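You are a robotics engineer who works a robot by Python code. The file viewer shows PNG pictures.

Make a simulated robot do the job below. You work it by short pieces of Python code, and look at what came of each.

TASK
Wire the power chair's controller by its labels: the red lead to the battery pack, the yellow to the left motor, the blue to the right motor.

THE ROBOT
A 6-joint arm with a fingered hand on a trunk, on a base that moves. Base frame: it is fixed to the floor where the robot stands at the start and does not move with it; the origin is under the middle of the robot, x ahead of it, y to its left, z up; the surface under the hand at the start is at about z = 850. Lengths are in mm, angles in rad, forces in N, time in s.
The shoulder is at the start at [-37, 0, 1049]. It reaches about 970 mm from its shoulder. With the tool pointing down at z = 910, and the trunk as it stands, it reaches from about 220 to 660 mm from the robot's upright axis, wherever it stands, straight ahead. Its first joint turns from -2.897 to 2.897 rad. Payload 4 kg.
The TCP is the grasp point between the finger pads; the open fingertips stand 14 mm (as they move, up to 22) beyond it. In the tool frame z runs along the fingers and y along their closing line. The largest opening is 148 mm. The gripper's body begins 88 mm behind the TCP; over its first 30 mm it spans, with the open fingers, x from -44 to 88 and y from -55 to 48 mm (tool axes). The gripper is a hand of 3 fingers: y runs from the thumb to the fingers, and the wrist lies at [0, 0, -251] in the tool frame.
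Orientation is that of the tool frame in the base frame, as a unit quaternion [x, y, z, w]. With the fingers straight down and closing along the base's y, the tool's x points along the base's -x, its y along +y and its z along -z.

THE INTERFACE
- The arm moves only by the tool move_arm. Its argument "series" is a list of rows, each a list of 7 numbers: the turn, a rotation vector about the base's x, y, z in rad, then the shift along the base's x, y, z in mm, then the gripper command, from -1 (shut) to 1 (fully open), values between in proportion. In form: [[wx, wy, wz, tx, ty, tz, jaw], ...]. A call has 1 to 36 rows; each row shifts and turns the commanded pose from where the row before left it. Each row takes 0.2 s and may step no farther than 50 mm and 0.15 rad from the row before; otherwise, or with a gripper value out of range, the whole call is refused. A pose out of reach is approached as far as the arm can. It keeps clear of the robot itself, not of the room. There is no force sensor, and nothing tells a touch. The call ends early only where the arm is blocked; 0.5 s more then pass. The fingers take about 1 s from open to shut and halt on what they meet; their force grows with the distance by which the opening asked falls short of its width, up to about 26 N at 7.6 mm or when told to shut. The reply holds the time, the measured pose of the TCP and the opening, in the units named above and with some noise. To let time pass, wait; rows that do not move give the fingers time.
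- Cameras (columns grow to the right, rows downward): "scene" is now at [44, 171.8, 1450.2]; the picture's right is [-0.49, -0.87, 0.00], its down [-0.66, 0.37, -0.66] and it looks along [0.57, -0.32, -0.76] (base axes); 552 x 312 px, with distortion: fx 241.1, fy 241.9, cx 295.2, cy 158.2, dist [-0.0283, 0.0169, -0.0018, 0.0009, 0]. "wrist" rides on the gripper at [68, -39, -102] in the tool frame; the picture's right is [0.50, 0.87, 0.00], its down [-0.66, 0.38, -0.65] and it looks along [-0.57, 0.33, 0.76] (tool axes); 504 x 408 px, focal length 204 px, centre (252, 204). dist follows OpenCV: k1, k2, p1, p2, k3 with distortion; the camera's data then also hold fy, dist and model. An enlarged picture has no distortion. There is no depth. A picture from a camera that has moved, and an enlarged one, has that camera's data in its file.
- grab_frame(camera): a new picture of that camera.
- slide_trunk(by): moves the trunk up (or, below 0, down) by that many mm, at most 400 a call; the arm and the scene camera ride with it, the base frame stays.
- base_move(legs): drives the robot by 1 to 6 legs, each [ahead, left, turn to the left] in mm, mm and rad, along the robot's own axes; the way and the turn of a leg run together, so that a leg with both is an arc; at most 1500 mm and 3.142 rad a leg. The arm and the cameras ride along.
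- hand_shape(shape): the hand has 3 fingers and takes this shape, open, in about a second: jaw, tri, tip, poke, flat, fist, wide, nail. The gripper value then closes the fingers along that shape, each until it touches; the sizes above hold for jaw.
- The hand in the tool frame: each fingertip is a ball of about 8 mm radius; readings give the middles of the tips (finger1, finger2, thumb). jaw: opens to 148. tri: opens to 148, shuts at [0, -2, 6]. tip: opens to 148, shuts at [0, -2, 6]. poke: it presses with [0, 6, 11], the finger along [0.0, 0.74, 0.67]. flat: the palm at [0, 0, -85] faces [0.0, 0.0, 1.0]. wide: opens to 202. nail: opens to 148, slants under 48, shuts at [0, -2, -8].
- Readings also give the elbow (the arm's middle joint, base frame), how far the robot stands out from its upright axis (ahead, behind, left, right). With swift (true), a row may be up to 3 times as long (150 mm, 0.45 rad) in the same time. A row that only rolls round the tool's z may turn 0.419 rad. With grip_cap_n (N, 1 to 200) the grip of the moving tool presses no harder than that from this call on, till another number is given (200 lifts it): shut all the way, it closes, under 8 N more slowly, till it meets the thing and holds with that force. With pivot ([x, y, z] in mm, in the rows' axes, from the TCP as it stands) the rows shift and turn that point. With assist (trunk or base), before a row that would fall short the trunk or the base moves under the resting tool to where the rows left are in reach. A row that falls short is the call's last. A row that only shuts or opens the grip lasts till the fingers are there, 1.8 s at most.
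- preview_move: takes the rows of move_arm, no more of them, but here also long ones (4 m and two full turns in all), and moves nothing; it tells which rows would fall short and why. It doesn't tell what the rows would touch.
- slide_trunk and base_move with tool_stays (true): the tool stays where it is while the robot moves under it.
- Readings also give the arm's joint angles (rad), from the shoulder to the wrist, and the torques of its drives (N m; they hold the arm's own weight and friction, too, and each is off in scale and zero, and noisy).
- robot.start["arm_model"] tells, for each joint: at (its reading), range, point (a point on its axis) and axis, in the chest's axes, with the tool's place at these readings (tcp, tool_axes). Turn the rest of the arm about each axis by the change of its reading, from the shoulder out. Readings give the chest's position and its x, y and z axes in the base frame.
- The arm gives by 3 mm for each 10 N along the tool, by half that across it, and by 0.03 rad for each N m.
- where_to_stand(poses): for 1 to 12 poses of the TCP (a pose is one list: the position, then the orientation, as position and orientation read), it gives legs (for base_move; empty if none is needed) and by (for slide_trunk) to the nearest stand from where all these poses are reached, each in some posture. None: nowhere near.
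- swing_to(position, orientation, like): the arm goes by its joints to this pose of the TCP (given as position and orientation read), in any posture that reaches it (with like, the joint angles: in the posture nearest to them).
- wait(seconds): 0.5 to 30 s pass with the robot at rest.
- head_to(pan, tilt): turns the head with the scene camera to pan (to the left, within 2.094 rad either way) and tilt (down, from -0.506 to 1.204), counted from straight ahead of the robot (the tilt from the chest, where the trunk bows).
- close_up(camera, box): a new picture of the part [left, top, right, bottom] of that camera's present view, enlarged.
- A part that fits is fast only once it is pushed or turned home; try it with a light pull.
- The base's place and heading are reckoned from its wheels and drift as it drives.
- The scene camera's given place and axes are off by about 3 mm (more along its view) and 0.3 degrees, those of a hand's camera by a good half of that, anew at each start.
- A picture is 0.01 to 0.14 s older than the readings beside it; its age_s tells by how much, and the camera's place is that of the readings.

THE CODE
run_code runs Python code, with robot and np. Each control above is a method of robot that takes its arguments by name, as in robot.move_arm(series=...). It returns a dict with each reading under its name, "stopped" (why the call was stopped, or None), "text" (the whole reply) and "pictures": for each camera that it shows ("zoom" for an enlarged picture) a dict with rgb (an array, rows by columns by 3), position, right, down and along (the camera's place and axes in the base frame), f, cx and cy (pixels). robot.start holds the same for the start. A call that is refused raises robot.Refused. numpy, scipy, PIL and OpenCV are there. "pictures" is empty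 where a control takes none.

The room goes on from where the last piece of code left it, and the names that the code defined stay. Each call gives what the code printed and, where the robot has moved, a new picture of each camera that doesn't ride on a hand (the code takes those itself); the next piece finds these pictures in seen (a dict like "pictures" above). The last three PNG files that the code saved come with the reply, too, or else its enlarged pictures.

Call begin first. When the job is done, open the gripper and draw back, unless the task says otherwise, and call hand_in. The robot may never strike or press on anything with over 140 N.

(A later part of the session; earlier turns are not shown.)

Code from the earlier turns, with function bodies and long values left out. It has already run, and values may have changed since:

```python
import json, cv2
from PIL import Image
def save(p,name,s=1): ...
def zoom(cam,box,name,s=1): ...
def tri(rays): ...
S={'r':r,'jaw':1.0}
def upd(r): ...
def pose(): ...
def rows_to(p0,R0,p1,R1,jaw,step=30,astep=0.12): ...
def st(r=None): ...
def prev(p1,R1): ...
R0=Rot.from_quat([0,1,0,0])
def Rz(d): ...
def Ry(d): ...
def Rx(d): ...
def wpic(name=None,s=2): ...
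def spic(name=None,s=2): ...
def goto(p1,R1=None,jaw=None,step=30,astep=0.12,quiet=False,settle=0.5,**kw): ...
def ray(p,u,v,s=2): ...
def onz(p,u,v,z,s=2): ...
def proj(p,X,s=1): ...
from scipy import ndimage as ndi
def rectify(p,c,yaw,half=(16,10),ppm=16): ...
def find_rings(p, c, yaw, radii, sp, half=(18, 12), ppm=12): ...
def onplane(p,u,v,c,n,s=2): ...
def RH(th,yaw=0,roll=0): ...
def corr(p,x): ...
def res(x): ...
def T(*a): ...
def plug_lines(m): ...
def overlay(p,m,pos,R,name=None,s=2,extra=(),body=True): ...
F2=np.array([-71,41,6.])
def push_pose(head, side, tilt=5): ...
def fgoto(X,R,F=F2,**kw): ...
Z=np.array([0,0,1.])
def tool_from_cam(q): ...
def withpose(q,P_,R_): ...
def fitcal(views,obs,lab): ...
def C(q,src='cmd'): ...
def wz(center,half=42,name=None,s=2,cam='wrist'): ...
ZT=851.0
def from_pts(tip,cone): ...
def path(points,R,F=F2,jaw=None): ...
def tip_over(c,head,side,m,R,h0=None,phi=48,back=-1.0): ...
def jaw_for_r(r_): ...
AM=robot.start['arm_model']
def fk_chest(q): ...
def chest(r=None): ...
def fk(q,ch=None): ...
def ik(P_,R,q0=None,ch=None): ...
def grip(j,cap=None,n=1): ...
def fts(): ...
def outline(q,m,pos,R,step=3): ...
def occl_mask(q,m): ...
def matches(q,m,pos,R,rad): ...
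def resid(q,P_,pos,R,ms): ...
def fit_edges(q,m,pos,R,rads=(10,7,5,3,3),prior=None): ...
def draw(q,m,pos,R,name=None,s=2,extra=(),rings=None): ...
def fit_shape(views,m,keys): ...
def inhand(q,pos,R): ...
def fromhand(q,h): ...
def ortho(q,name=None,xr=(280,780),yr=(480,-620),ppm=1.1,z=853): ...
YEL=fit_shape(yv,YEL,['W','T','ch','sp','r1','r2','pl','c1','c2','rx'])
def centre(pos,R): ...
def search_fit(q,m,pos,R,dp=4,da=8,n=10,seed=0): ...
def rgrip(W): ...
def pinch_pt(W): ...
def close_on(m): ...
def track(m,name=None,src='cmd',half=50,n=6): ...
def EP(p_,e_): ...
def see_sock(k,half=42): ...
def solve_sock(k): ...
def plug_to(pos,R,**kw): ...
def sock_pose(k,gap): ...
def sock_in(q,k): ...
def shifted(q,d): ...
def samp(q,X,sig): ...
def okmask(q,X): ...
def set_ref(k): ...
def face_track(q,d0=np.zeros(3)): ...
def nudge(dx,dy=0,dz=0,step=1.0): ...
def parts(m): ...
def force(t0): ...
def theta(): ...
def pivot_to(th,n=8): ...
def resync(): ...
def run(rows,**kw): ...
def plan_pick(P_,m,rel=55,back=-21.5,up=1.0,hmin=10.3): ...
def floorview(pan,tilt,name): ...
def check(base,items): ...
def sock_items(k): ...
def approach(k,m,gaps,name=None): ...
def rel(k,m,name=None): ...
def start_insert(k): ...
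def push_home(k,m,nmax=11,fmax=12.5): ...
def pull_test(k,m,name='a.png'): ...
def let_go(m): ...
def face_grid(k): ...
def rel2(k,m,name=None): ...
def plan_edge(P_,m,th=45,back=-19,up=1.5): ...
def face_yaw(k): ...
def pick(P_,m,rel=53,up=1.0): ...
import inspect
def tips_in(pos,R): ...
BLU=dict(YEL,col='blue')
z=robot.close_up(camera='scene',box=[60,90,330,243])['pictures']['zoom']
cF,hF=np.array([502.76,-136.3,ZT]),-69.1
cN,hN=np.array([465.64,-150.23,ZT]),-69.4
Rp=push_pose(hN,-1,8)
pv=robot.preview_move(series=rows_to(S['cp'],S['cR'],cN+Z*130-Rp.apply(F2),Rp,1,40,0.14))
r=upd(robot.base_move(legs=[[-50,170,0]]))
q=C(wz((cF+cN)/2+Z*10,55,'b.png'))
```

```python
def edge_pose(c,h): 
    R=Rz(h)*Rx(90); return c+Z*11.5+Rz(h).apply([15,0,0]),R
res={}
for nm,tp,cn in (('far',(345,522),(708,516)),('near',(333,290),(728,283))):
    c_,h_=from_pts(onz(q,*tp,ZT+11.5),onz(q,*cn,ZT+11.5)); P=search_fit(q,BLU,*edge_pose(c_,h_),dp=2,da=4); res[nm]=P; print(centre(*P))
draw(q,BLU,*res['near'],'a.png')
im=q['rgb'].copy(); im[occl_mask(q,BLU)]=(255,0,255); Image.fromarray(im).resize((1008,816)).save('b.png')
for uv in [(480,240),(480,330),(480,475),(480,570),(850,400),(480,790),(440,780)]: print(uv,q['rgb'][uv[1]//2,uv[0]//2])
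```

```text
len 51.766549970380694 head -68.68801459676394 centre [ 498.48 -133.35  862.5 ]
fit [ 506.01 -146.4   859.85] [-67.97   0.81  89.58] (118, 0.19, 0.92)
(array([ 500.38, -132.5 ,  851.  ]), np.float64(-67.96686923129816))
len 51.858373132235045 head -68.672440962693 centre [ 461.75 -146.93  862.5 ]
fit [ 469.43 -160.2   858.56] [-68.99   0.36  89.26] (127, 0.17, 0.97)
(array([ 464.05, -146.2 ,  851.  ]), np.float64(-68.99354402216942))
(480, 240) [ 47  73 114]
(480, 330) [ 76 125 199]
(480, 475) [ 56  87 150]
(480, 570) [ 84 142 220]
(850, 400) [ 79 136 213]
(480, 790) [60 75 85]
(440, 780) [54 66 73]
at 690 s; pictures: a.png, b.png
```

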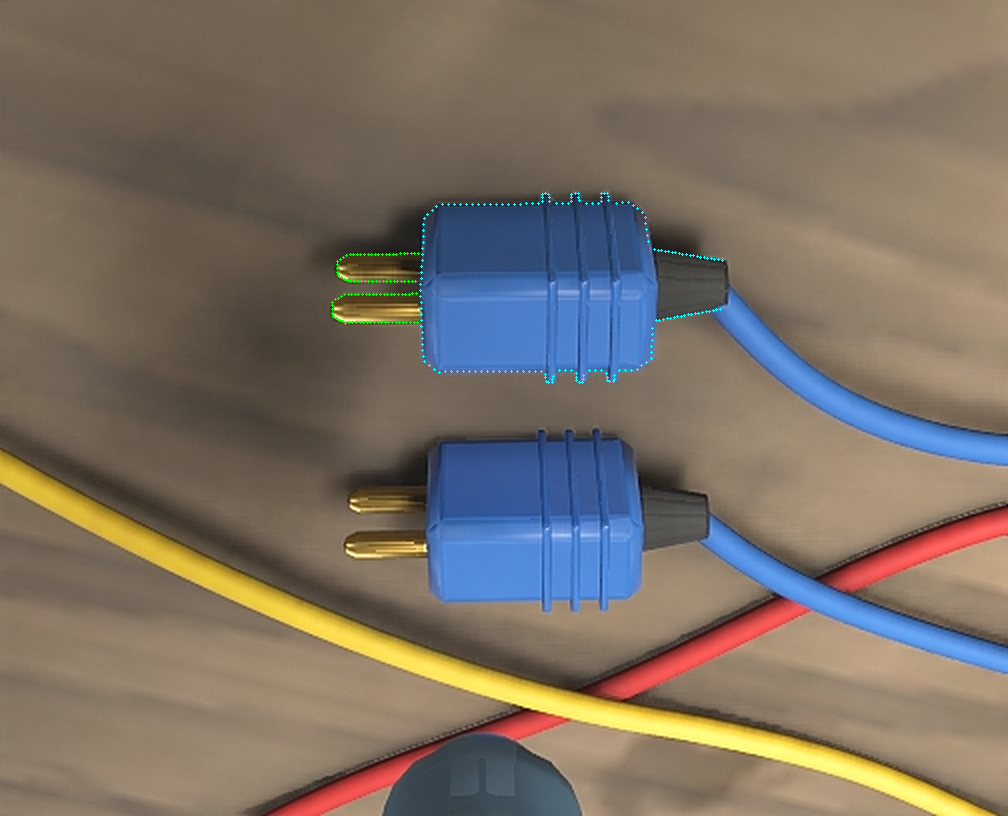

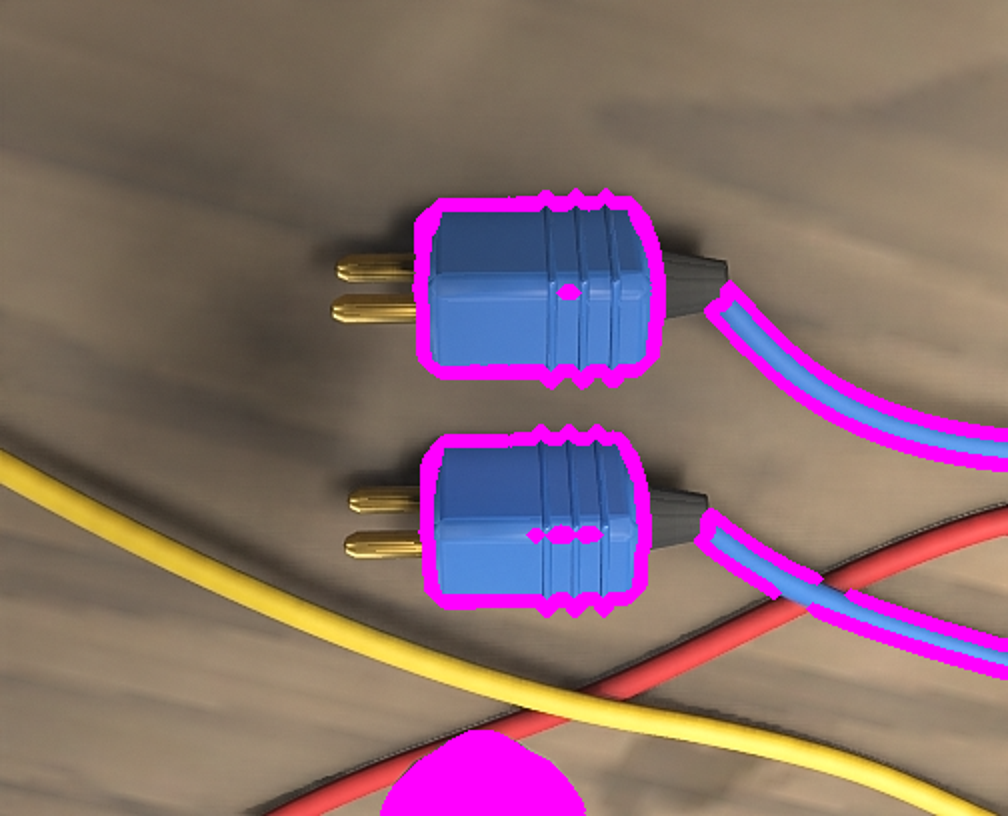

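```python
_old_occl=occl_mask
def occl_mask(q,m):
    if m['col']!='blue': return _old_occl(q,m)
    if 'occB' in q: return q['occB']
    im=cv2.GaussianBlur(q['rgb'],(0,0),1).astype(float); r_,g_,b_=im[...,0],im[...,1],im[...,2]
    blue=(b_>r_*1.2)&(b_>r_+8); mint=(g_>r_*1.06)&(g_>r_+6)&(b_>r_*0.98)&(g_>105)&(g_>b_*0.95)
    plug=(b_>g_*1.46)&(b_>r_*2.0)
    f=(blue&~plug)|mint
    k=cv2.getStructuringElement(cv2.MORPH_ELLIPSE,(11,11))
    f=cv2.morphologyEx(f.astype('u1'),cv2.MORPH_OPEN,k)>0
    q['occB']=ndi.binary_dilation(f,iterations=3); return q['occB']
def showmask(q,name):
    im=q['rgb'].copy(); o=occl_mask(q,BLU); im[o]=(0.5*im[o]+[127,0,127]).astype('u1'); Image.fromarray(im).resize((1008,816)).save(name)
for nm in res:
    res[nm]=search_fit(q,BLU,*res[nm],dp=2,da=4); print(centre(*res[nm]))
p=wz((256,190),200); showmask(p,'a.png')
```

```text
fit [ 505.69 -146.59  860.34] [-68.47   0.21  89.87] (267, 0.18, 0.95)
(array([ 500.18, -132.63,  851.  ]), np.float64(-68.4663776880392))
fit [ 468.49 -160.48  860.16] [-69.07   0.17  89.77] (284, 0.21, 0.94)
(array([ 463.13, -146.47,  851.  ]), np.float64(-69.07303371489809))
at 690 s; pictures: a.png
```

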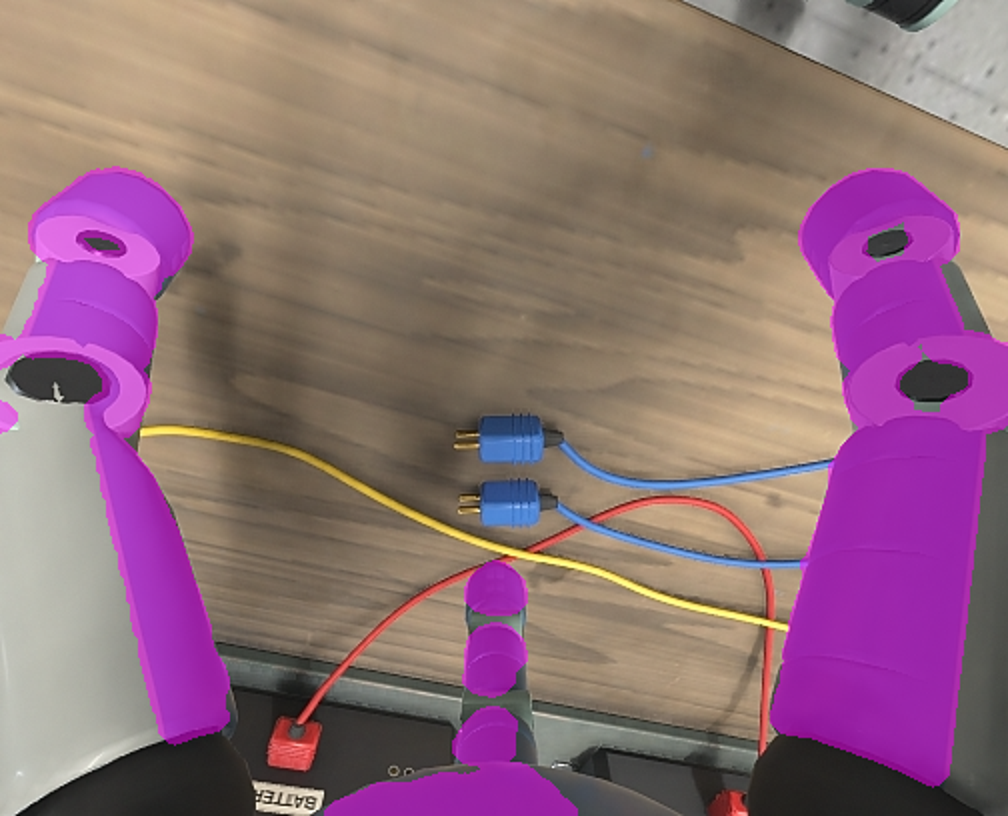

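```python
cF,hF=centre(*res['far']); cN,hN=centre(*res['near'])
eN=Rz(hN).apply([0,-1,0]); g0=(cF+cN)/2+Rz(hN).apply([-5,0,0])
fgoto(g0+Z*40,Rp,step=15)
wz(g0+Z*15,55,'a.png')
fgoto(g0+Z*10.5,Rp,step=5)
wz(g0+Z*15,55,'b.png'); wz(g0+Z*15,22,'c.png',cam='scene')
```

```text
at [ 407.1 -161.8  910.1] err [2.44 1.36 1.75] [ 0.1  -0.01  0.08] j [0.445, 0.394, 0.0, 1.0, 0.007, 1.623, -1.847] w 147.1
at [ 406.6 -163.   879.8] err [1.94 0.16 0.95] [ 0.22 -0.02  0.18] j [0.44, 0.393, 0.0, 1.089, 0.007, 1.536, -1.841] w 147.1
at 694 s; pictures: scene, a.png, b.png, c.png
```

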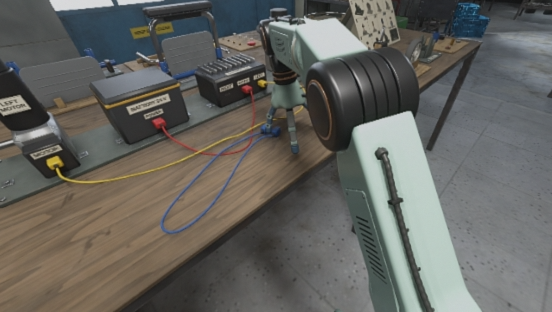

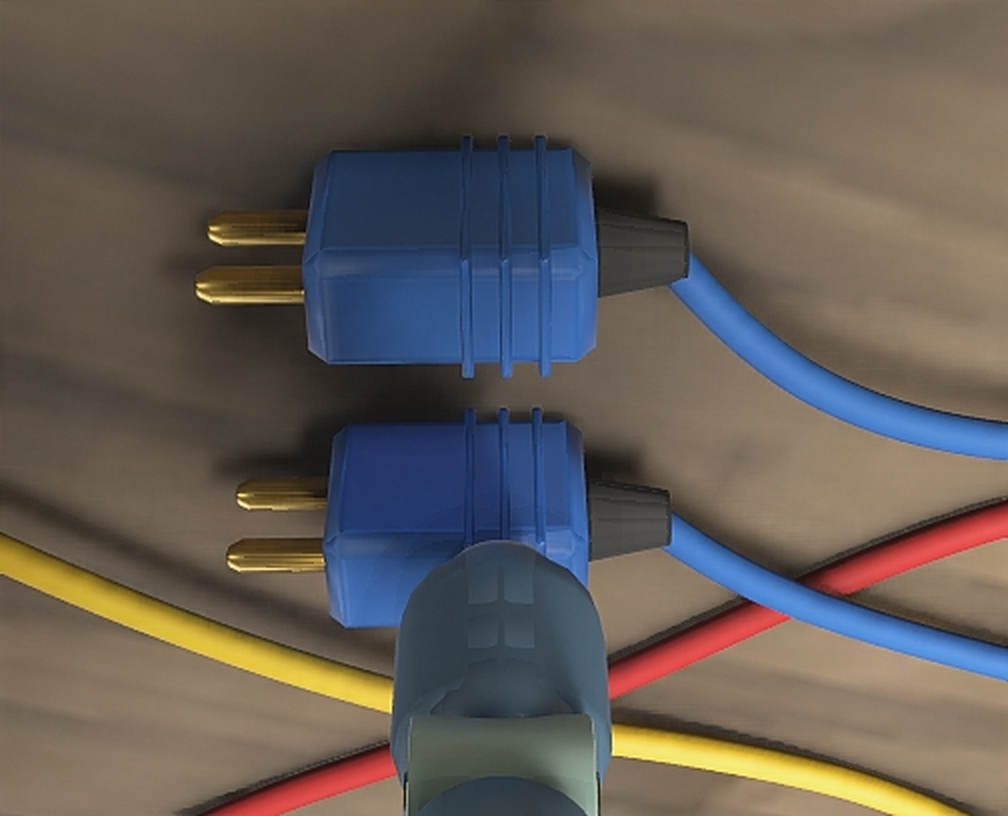

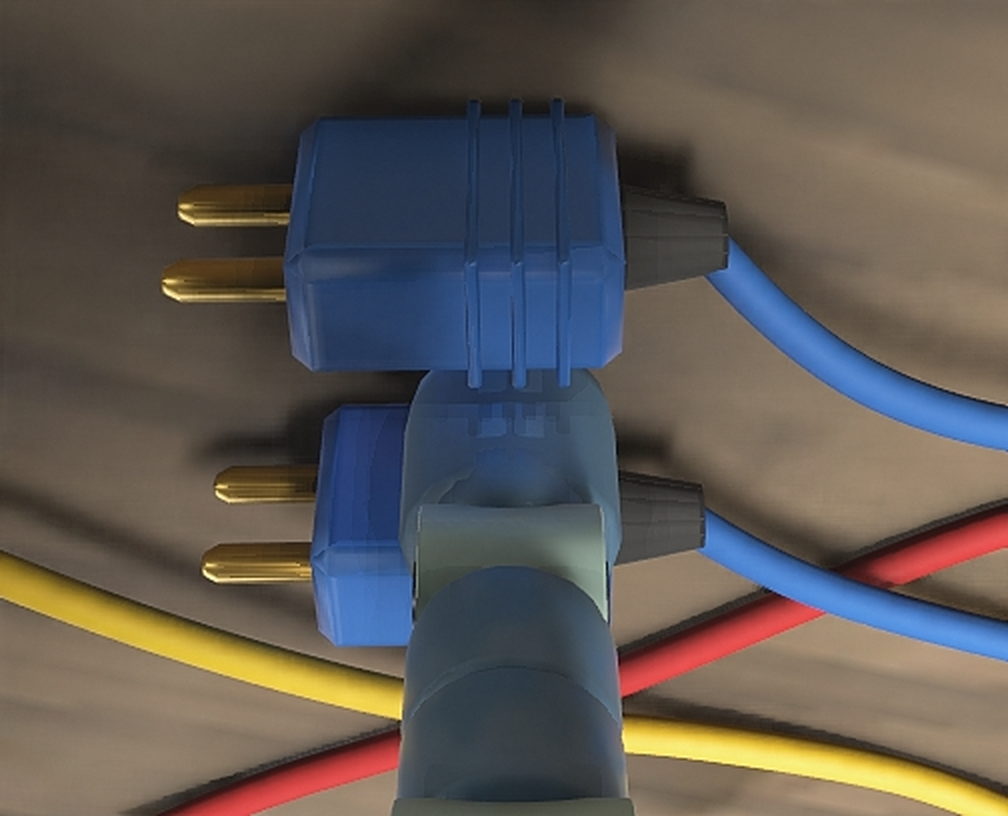

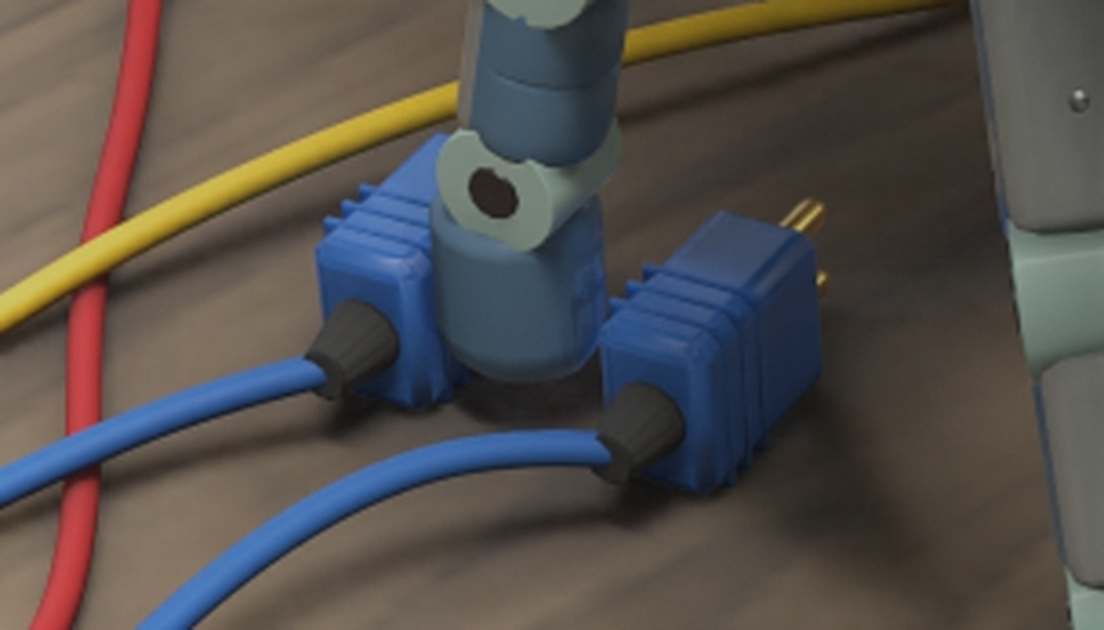

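```python
fgoto(g0+Z*10+eN*48,Rp,step=3)
wz(g0+eN*40+Z*15,30,'a.png',cam='scene')
fgoto(g0+Z*10+eN*40,Rp,step=3)
fgoto(g0+Z*55+eN*25,Rp,step=8)
q=C(wz(g0+eN*30+Z*10,75,'b.png'))
```

```text
at [ 361.9 -179.4  880.1] err [2.08 0.91 1.75] [0.23 0.1  0.18] j [0.508, 0.291, 0.0, 1.272, 0.016, 1.456, -1.911] w 147.1
at [ 370.  -177.8  880.3] err [ 2.7  -0.35  1.95] [0.23 0.1  0.18] j [0.497, 0.307, 0.0, 1.244, 0.014, 1.468, -1.901] w 147.1
at [ 382.8 -172.5  924.9] err [ 1.49 -0.41  1.55] [0.33 0.08 0.06] j [0.485, 0.337, 0.0, 1.061, 0.012, 1.62, -1.887] w 147.1
at 702 s; pictures: scene, a.png, b.png
```

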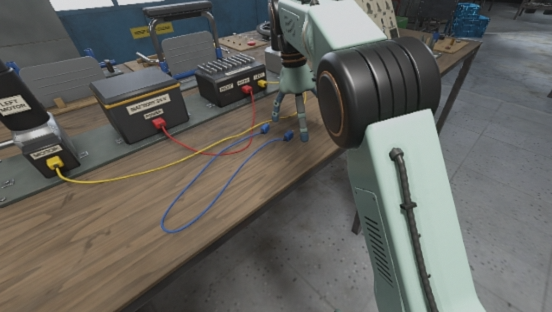

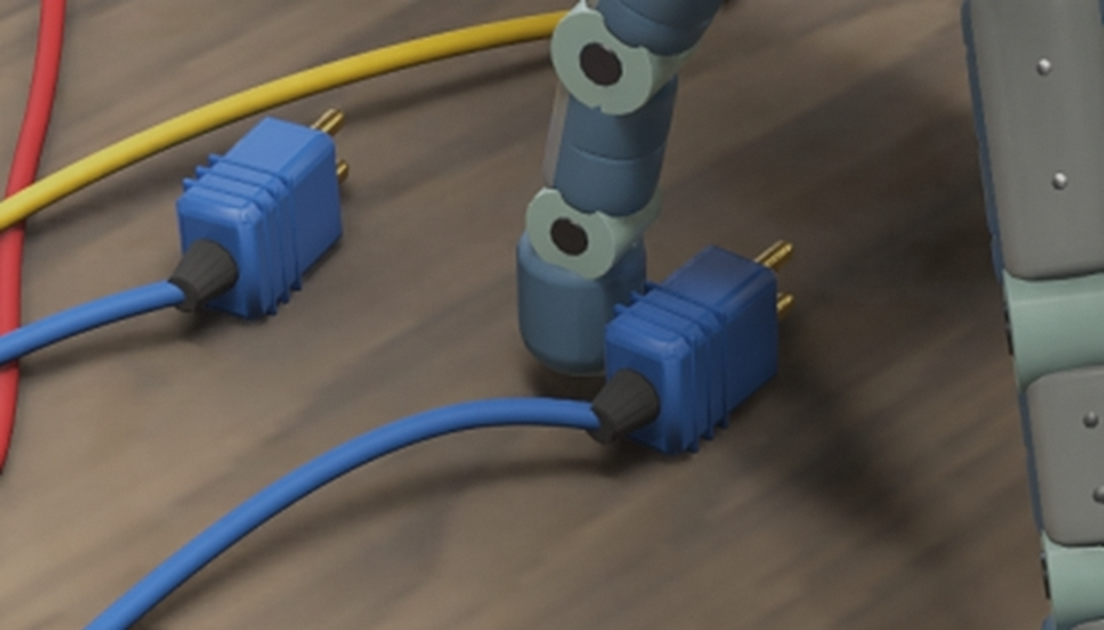

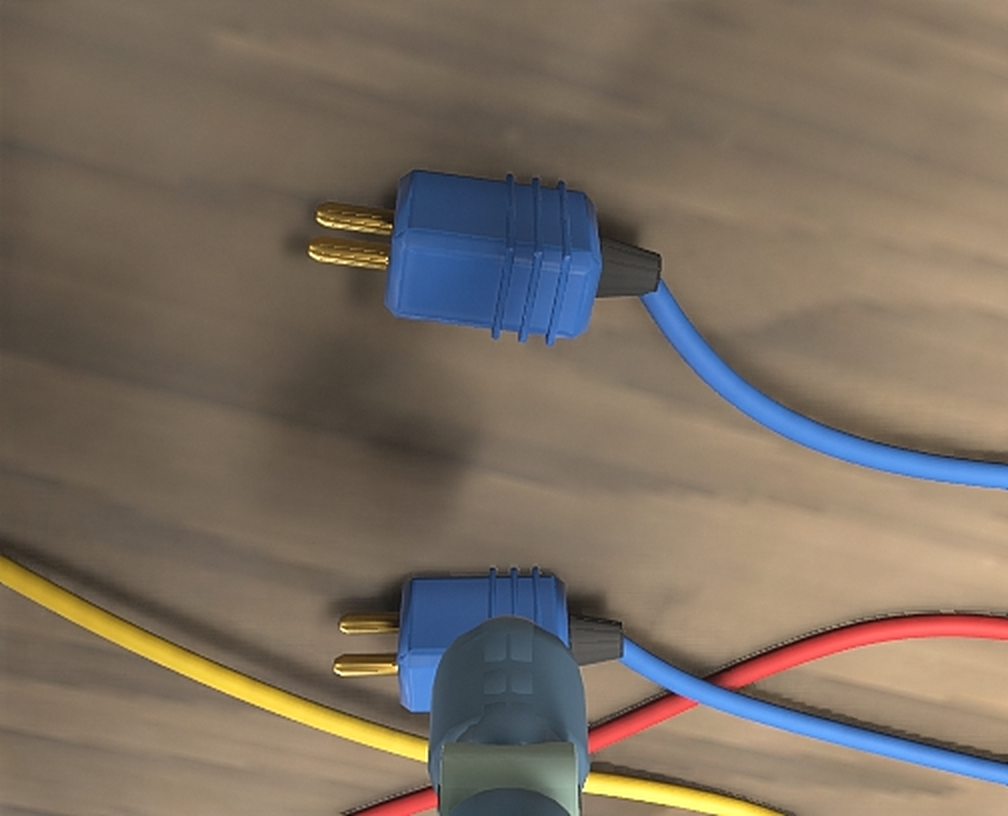

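```python
res['far']=search_fit(q,BLU,*res['far'],dp=1.5,da=3); cF,hF=centre(*res['far'])
c_,h_=from_pts(onz(q,312,235,ZT+10),onz(q,660,273,ZT+10)); res['near']=search_fit(q,BLU,*edge_pose(c_,h_),dp=2,da=4)
pts=tip_over(cF,hF,-1,BLU,Rp,phi=80,h0=17)
fgoto(pts[0]+Z*35,Rp,step=12); fgoto(pts[0],Rp,step=6)
wz(cF+Z*15,22,'a.png',cam='scene')
path(pts[1:],Rp)
wz(cF+Z*15,22,'b.png',cam='scene')
```

```text
fit [ 504.6  -146.15  859.49] [-68.23   0.35  90.58] (167, 0.22, 0.98)
len 52.0135948261453 head -77.10802921899145 centre [ 420.6  -158.87  861.  ]
fit [ 424.17 -173.68  859.7 ] [-78.26   0.11  90.04] (244, 0.14, 0.99)
at [ 444.5 -151.7  919.6] err [3.4  0.82 2.25] [ 0.1  -0.01  0.19] j [0.4, 0.531, 0.0, 0.726, 0.002, 1.761, -1.803] w 147.1
at [ 443.4 -151.1  884.6] err [2.3  1.42 2.25] [0.34 0.09 0.17] j [0.394, 0.506, 0.0, 0.871, 0.002, 1.641, -1.796] w 147.1
at 710 s; pictures: scene, a.png, b.png
```

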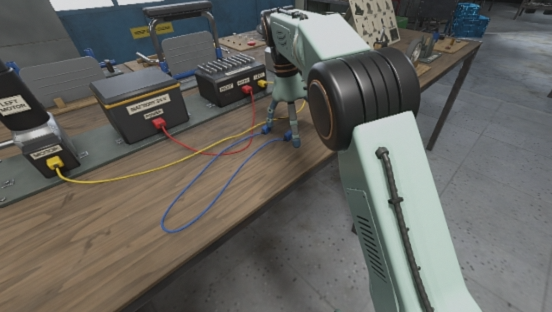

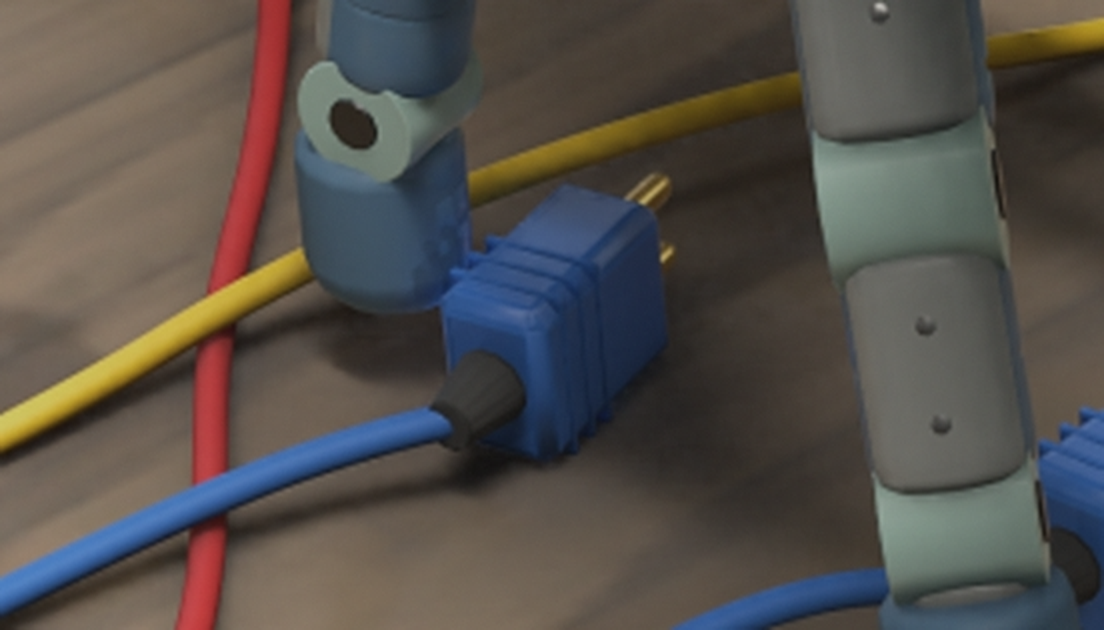

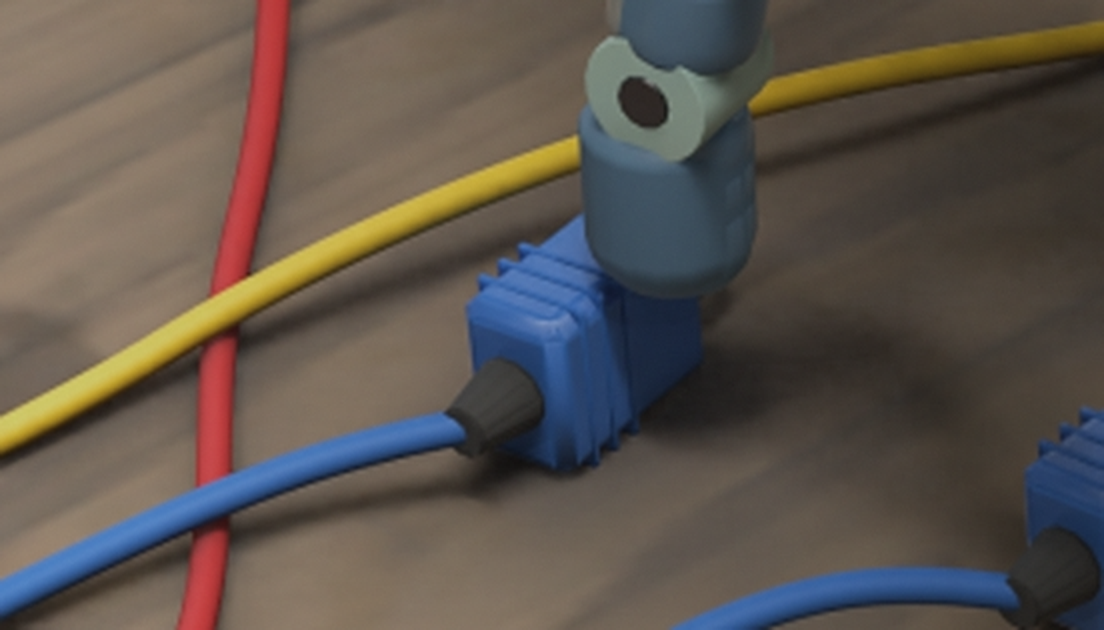

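```python
goto(S['cp']+Z*25,step=8)
fgoto(pts[0]+Z*35,Rp,step=12)
q=C(wz(cF+Z*10,50)); res['far']=search_fit(q,BLU,*res['far'],dp=2,da=4); cF,hF=centre(*res['far']); draw(q,BLU,*res['far'],'c.png')
pts=[p_-Z*3 for p_ in tip_over(cF,hF,-1,BLU,Rp,phi=84,h0=16.5)]
fgoto(pts[0]+Z*15,Rp,step=8); fgoto(pts[0],Rp,step=5)
path(pts[1:8],Rp)
wz(cF+Z*15,22,'a.png',cam='scene')
```

```text
at [ 405.4 -167.8  922. ] err [ 2.29 -0.1   1.56] [ 0.22 -0.02  0.18] j [0.456, 0.401, 0.0, 0.955, 0.009, 1.662, -1.857] w 147.1
at [ 442.5 -151.4  919. ] err [1.4  1.12 1.65] [0.34 0.09 0.17] j [0.4, 0.527, 0.0, 0.735, 0.002, 1.758, -1.803] w 147.1
fit [ 498.15 -148.61  860.07] [-74.25   0.13  90.25] (370, 0.18, 1.0)
at [ 438.3 -155.2  895.5] err [1.42 1.13 1.65] [0.11 0.1  0.07] j [0.405, 0.501, 0.0, 0.848, 0.003, 1.669, -1.808] w 147.1
at [ 439.8 -156.5  880.3] err [ 2.92 -0.17  1.45] [ 0.32 -0.03  0.06] j [0.403, 0.496, 0.0, 0.904, 0.002, 1.62, -1.805] w 147.1
at 719 s; pictures: scene, c.png, a.png
```

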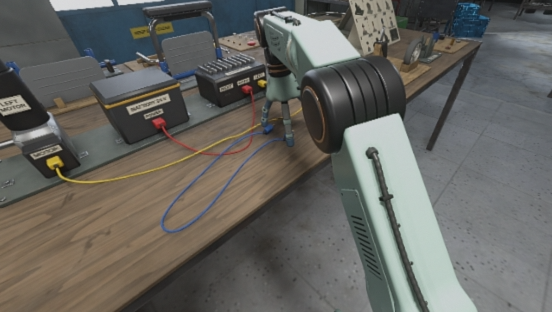

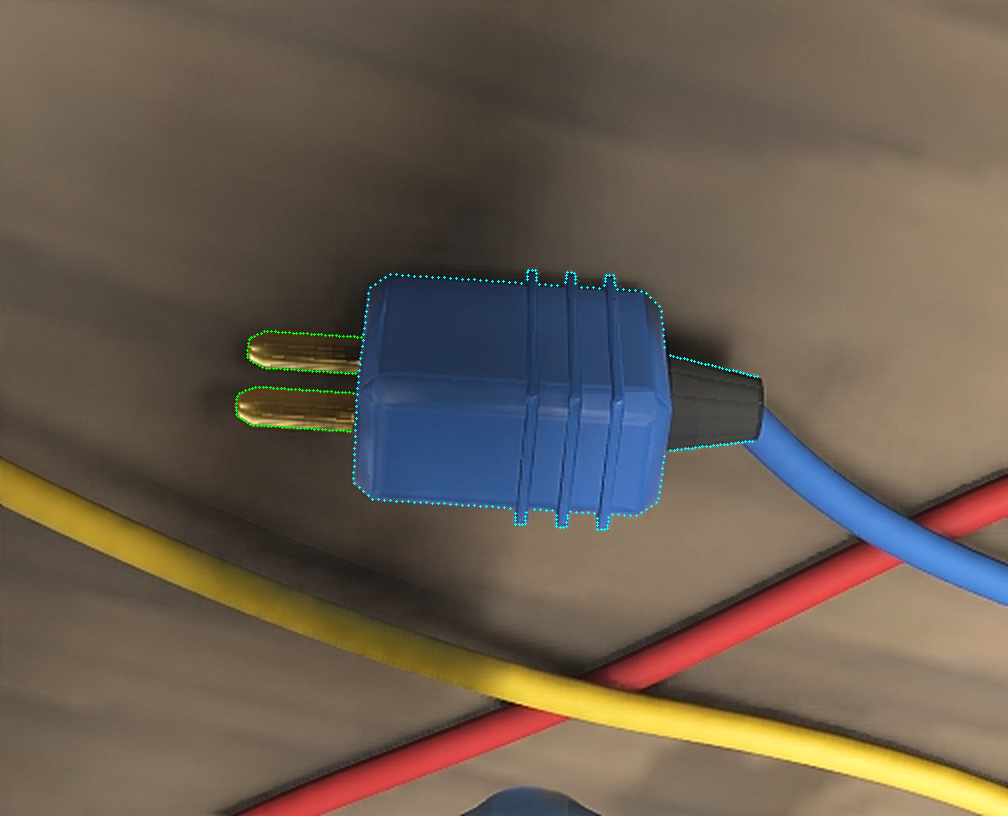

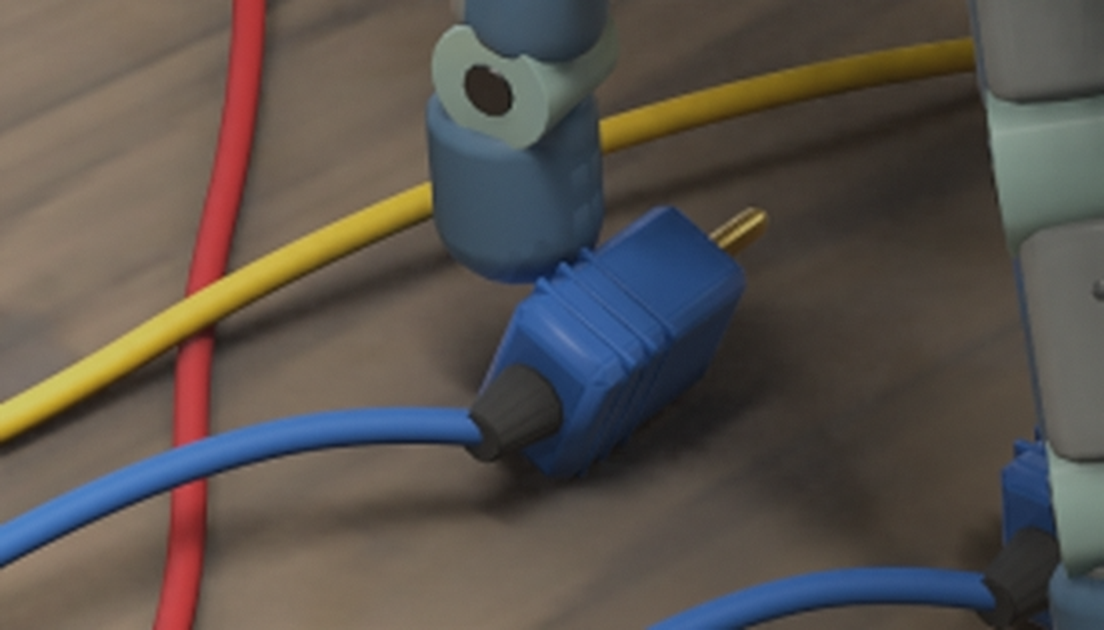

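```python
eF=Rz(hF).apply([0,-1,0])
rest=[np.r_[p_[:2],min(p_[2],ZT+24)] for p_ in pts[8:]]
rest.append(rest[-1]+eF*2-Z*0.5)
print([round(p_[2]-ZT,1) for p_ in rest])
path(rest,Rp)
wz(cF+Z*15+eF*10,22,'a.png',cam='scene')
goto(S['cp']+Z*10,step=2); goto(S['cp']+Z*30,step=8)
upd(robot.wait(seconds=1))
wz(cF+Z*15+eF*10,22,'b.png',cam='scene'); q=C(wz(cF+Z*8+eF*20,55,'c.png'))
```

```text
[np.float64(24.0), np.float64(24.0), np.float64(24.0), np.float64(24.0), np.float64(24.0), np.float64(24.0), np.float64(24.0), np.float64(22.4), np.float64(21.9)]
at [ 395.1 -167.9  902. ] err [1.89 0.75 1.75] [0.22 0.09 0.07] j [0.463, 0.367, 0.0, 1.077, 0.01, 1.576, -1.864] w 147.1
at [ 395.3 -167.3  931.6] err [2.09 1.35 1.35] [ 0.32 -0.03  0.06] j [0.469, 0.372, 0.0, 0.981, 0.01, 1.665, -1.869] w 147.1
at 726 s; pictures: scene, a.png, b.png, c.png
```

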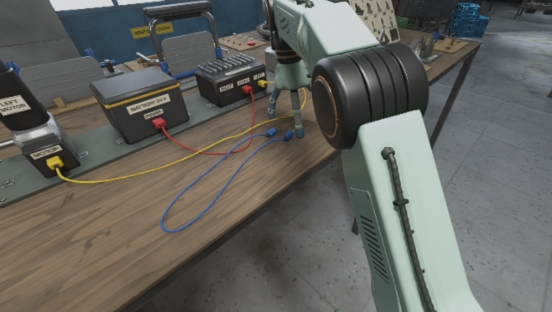

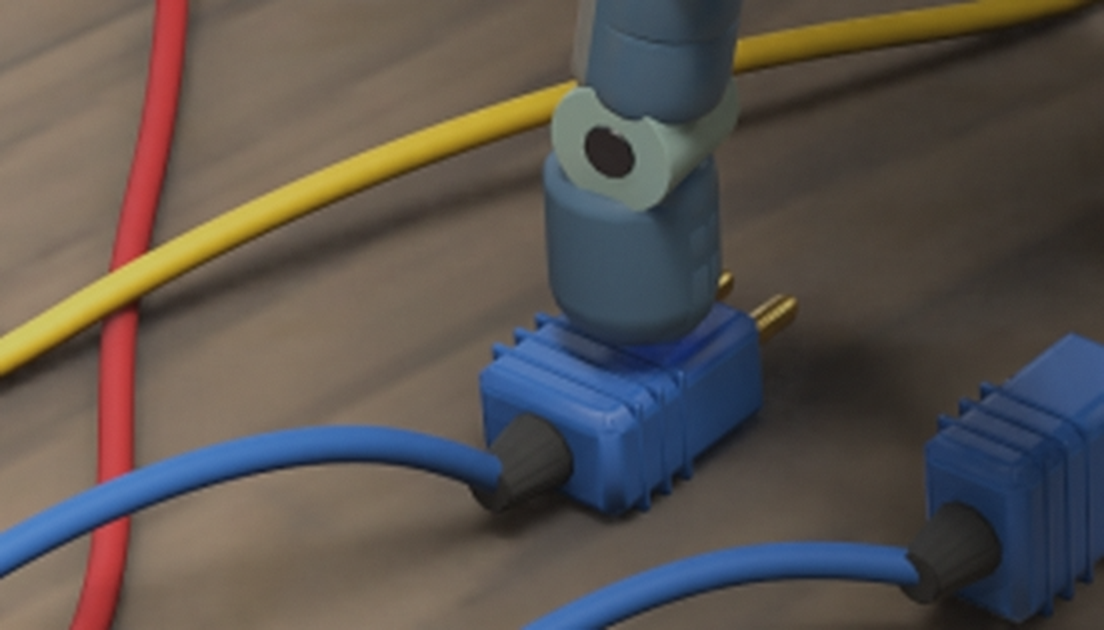

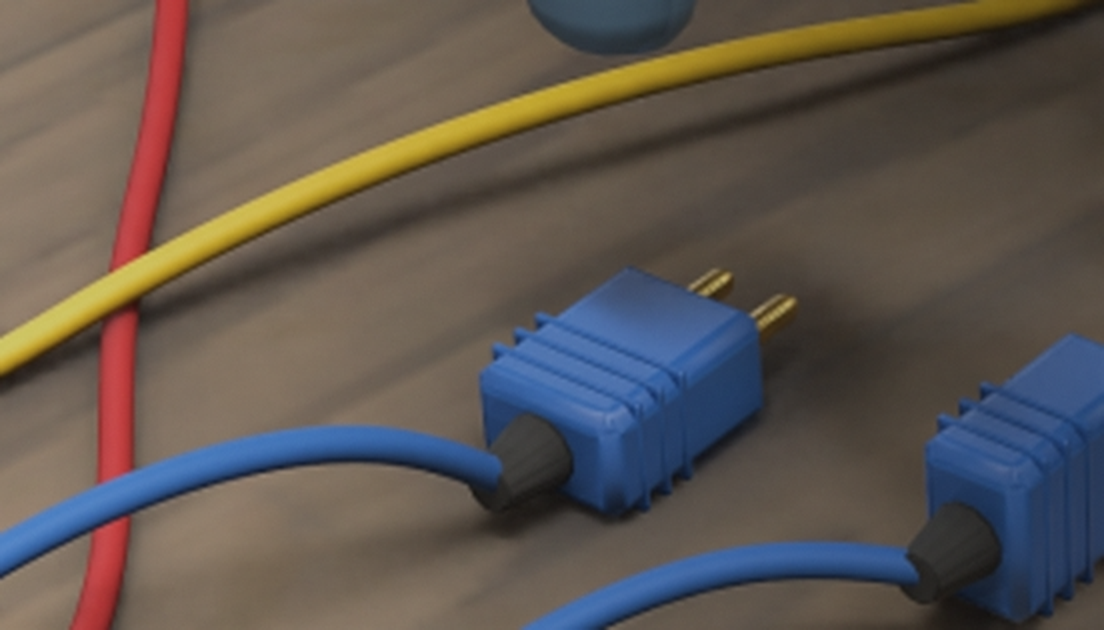

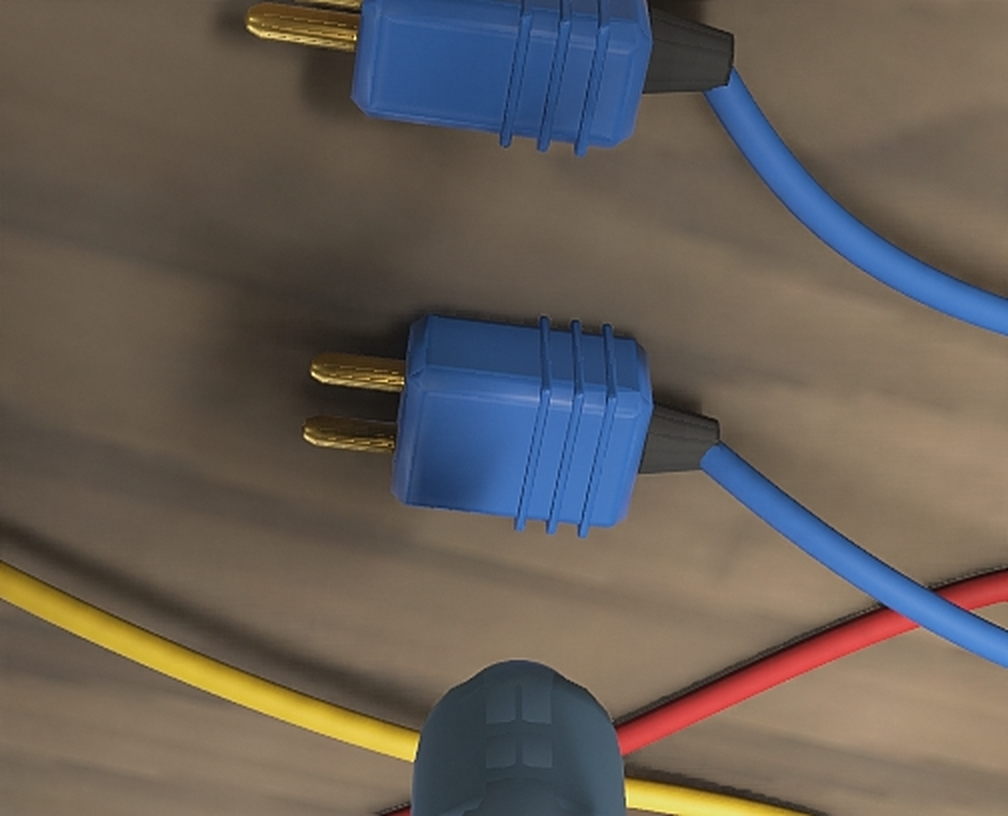

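```python
def flat_pose(c,h,pitch=0): 
    R=Rz(h)*Ry(pitch); return c+Z*6.5+Rz(h).apply([15,0,0]),R
c_,h_=from_pts(onz(q,306,400,ZT+6),onz(q,716,440,ZT+6)); Pf=search_fit(q,BLU,*flat_pose(c_,h_),dp=2,da=4); draw(q,BLU,*Pf,'a.png')
G,Rg,PP,jo=plan_pick(Pf,BLU,rel=53); print(G)
yaw=Pf[1].as_euler('ZYX',degrees=True)[0]
for base in ((-97.5,70.9),(-150,70),(-150,150),(-200,100),(-100,150),(-150,220)):
    check(base,[('pick',G,Rg),('pick48',G,RH(48,yaw)),('pick+8',G,RH(53,yaw+8)),('up',G+Z*90,Rg)]+sock_items('cR')[:2])
print(AM['range'])
```

```text
len 52.08168656669567 head -76.94010793455426 centre [ 473.08 -137.93  857.  ]
fit [ 476.47 -152.56  856.89] [-78.3   -0.16   0.34] (298, 0.16, 0.98)
[ 472.11 -131.5   859.69]
base (-97.5, 70.9)
   pick [ 0.01  0.3   0.    1.54 -1.06  1.11  2.93] 0.0
   pick48 [ 0.04  0.29  0.    1.5  -0.94  1.09  2.83] 0.0
   pick+8 [ 0.03  0.23  0.    1.65 -1.11  0.97  2.9 ] 0.0
   up [ 0.01  0.22  0.    1.39 -0.97  1.23  2.73] 0.0
   cR57 [ 0.42  0.36  0.    1.36  1.14  0.47 -0.21] 0.0
   cR57 [0.38 0.51 0.   1.1  0.91 0.5  0.05] 0.0
base (-150, 70)
   pick [ 0.01  0.44  0.    1.29 -1.01  1.17  2.83] 0.0
   pick48 [ 0.04  0.43  0.    1.25 -0.9   1.16  2.74] 0.0
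   pick+8 [ 0.02  0.36  0.    1.42 -1.06  1.02  2.81] 0.0
   up [ 0.01  0.39  0.    1.12 -0.95  1.29  2.64] 0.0
   cR57 [0.38 0.51 0.   1.1  0.91 0.5  0.05] 0.0
   cR57 [0.35 0.71 0.   0.72 0.67 0.6  0.34] 0.0
base (-150, 150)
   pick [ 0.16  0.46  0.    1.26 -0.99  1.05  2.74] 0.0
   pick48 [ 0.18  0.46  0.    1.21 -0.86  1.06  2.62] 0.0
   pick+8 [ 0.18  0.39  0.    1.39 -1.03  0.89  2.7 ] 0.0
   up [ 0.16  0.41  0.    1.08 -0.9   1.18  2.53] 0.0
   cR57 [0.51 0.64 0.   0.88 0.92 0.65 0.04] 0.0
   cR57 [0.47 0.97 0.   0.21 0.63 0.86 0.42] 3.8
base (-200, 100)
   pick [ 0.06  0.6   0.    0.99 -0.96  1.2   2.68] 0.0
   pick48 [ 0.08  0.61  0.    0.92 -0.84  1.22  2.58] 0.0
   pick+8 [ 0.08  0.51  0.    1.16 -0.99  1.04  2.66] 0.0
   up [ 0.06  0.59  0.    0.75 -0.9   1.35  2.47] 0.0
   cR57 [0.4  0.76 0.   0.63 0.69 0.67 0.32] 0.0
   cR57 [0.36 0.98 0.   0.21 0.53 0.76 0.52] 26.6
base (-100, 150)
   pick [ 0.17  0.32  0.    1.5  -1.05  0.99  2.83] 0.0
   pick48 [ 0.2   0.32  0.    1.45 -0.91  0.98  2.7 ] 0.0
   pick+8 [ 0.2   0.26  0.    1.61 -1.1   0.83  2.8 ] 0.0
   up [ 0.18  0.25  0.    1.34 -0.93  1.1   2.61] 0.0
   cR57 [ 0.55  0.48  0.    1.18  1.11  0.61 -0.2 ] 0.0
   cR57 [0.5  0.64 0.   0.87 0.91 0.65 0.05] 0.0
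base (-150, 220)
   pick [ 0.28  0.5   0.    1.19 -0.95  0.97  2.63] 0.0
   pick48 [ 0.3   0.52  0.    1.12 -0.8   0.99  2.49] 0.0
   pick+8 [ 0.31  0.43  0.    1.31 -0.98  0.8   2.58] 0.0
   up [ 0.29  0.46  0.    1.   -0.84  1.1   2.41] 0.0
   cR57 [0.6  0.84 0.   0.51 0.86 0.83 0.14] 0.0
   cR57 [0.55 1.   0.   0.21 0.74 0.84 0.31] 29.0
[[-2.86234, 2.86234], [-1.46608, 2.05949], [0.0, 0.0], [0.03491, 2.56563], [-2.86234, 2.86234], [-2.00713, 2.00713], [-3.00197, 3.00197]]
at 726 s; pictures: a.png
```

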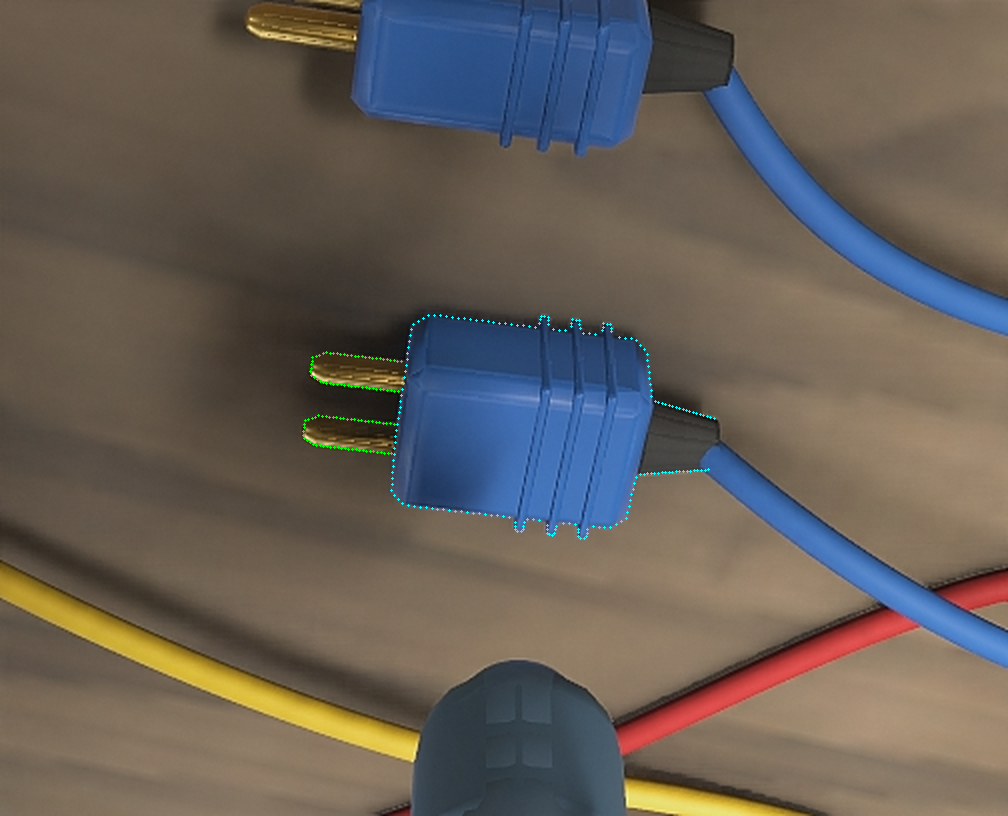

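```python
goto(S['cp']+[0,20,45],step=20,jaw=jo)
r=upd(robot.base_move(legs=[[-15,35,0]])); resync(); st()
goto(np.array([420,-110,975.]),Rz(-100)*R0,step=25,astep=0.14)
goto(None,Rz(-170)*R0,astep=0.14)
goto(None,RH(5,yaw),astep=0.14)
fgoto(G+Z*90,Rg,PP,step=20,astep=0.1)
q=C(wz(Pf[0]+Pf[1].apply([-15,0,0]),45)); Pf=search_fit(q,BLU,*Pf); draw(q,BLU,*Pf,'a.png'); wpic('b.png')
```

```text
at [ 395.  -149.1  976.4] err [ 1.79 -0.45  1.15] [0.23 0.1  0.18] j [0.443, 0.372, 0.0, 0.846, 0.007, 1.801, -1.843] w 63.3
resync [ 380.9 -113.5  975.4]
t 728.6 p [381.3, -114.2, 975.6] q [0.081, 0.994, -0.029, -0.063] w 37.2 j [0.443, 0.372, 0.0, 0.846, 0.007, 1.799, -1.843] base [-116.2, 108.2, -0.002] trunk [-7.0, 310.0]
at [ 420.2 -110.4  976.9] err [ 0.2 -0.4  1.9] [-0.16  0.01  0.18] j [0.452, 0.417, 0.0, 0.761, 0.105, 1.74, -0.251] w 37.2
at [ 419.  -111.   976.8] err [-1.  -1.   1.8] [ 0.13 -0.22  0.21] j [0.456, 0.419, 0.0, 0.757, 0.112, 1.744, 0.97] w 37.2
at [ 418.4 -111.3  975.6] err [-1.6 -1.3  0.6] [-0.03 -0.15  0.36] j [0.419, 0.356, 0.0, 0.864, 0.028, 1.644, 2.009] w 37.2
at [ 472.8 -132.1  961.7] err [0.48 0.41 1.45] [ 0.06  0.2  -0.1 ] j [0.084, 0.272, 0.0, 1.304, -0.948, 1.194, 2.649] w 37.6
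fit [ 485.94 -132.99  904.65] [-108.54   -8.9    -1.27] (63, 0.36, 0.86)
at 740 s; pictures: scene, a.png, b.png
```

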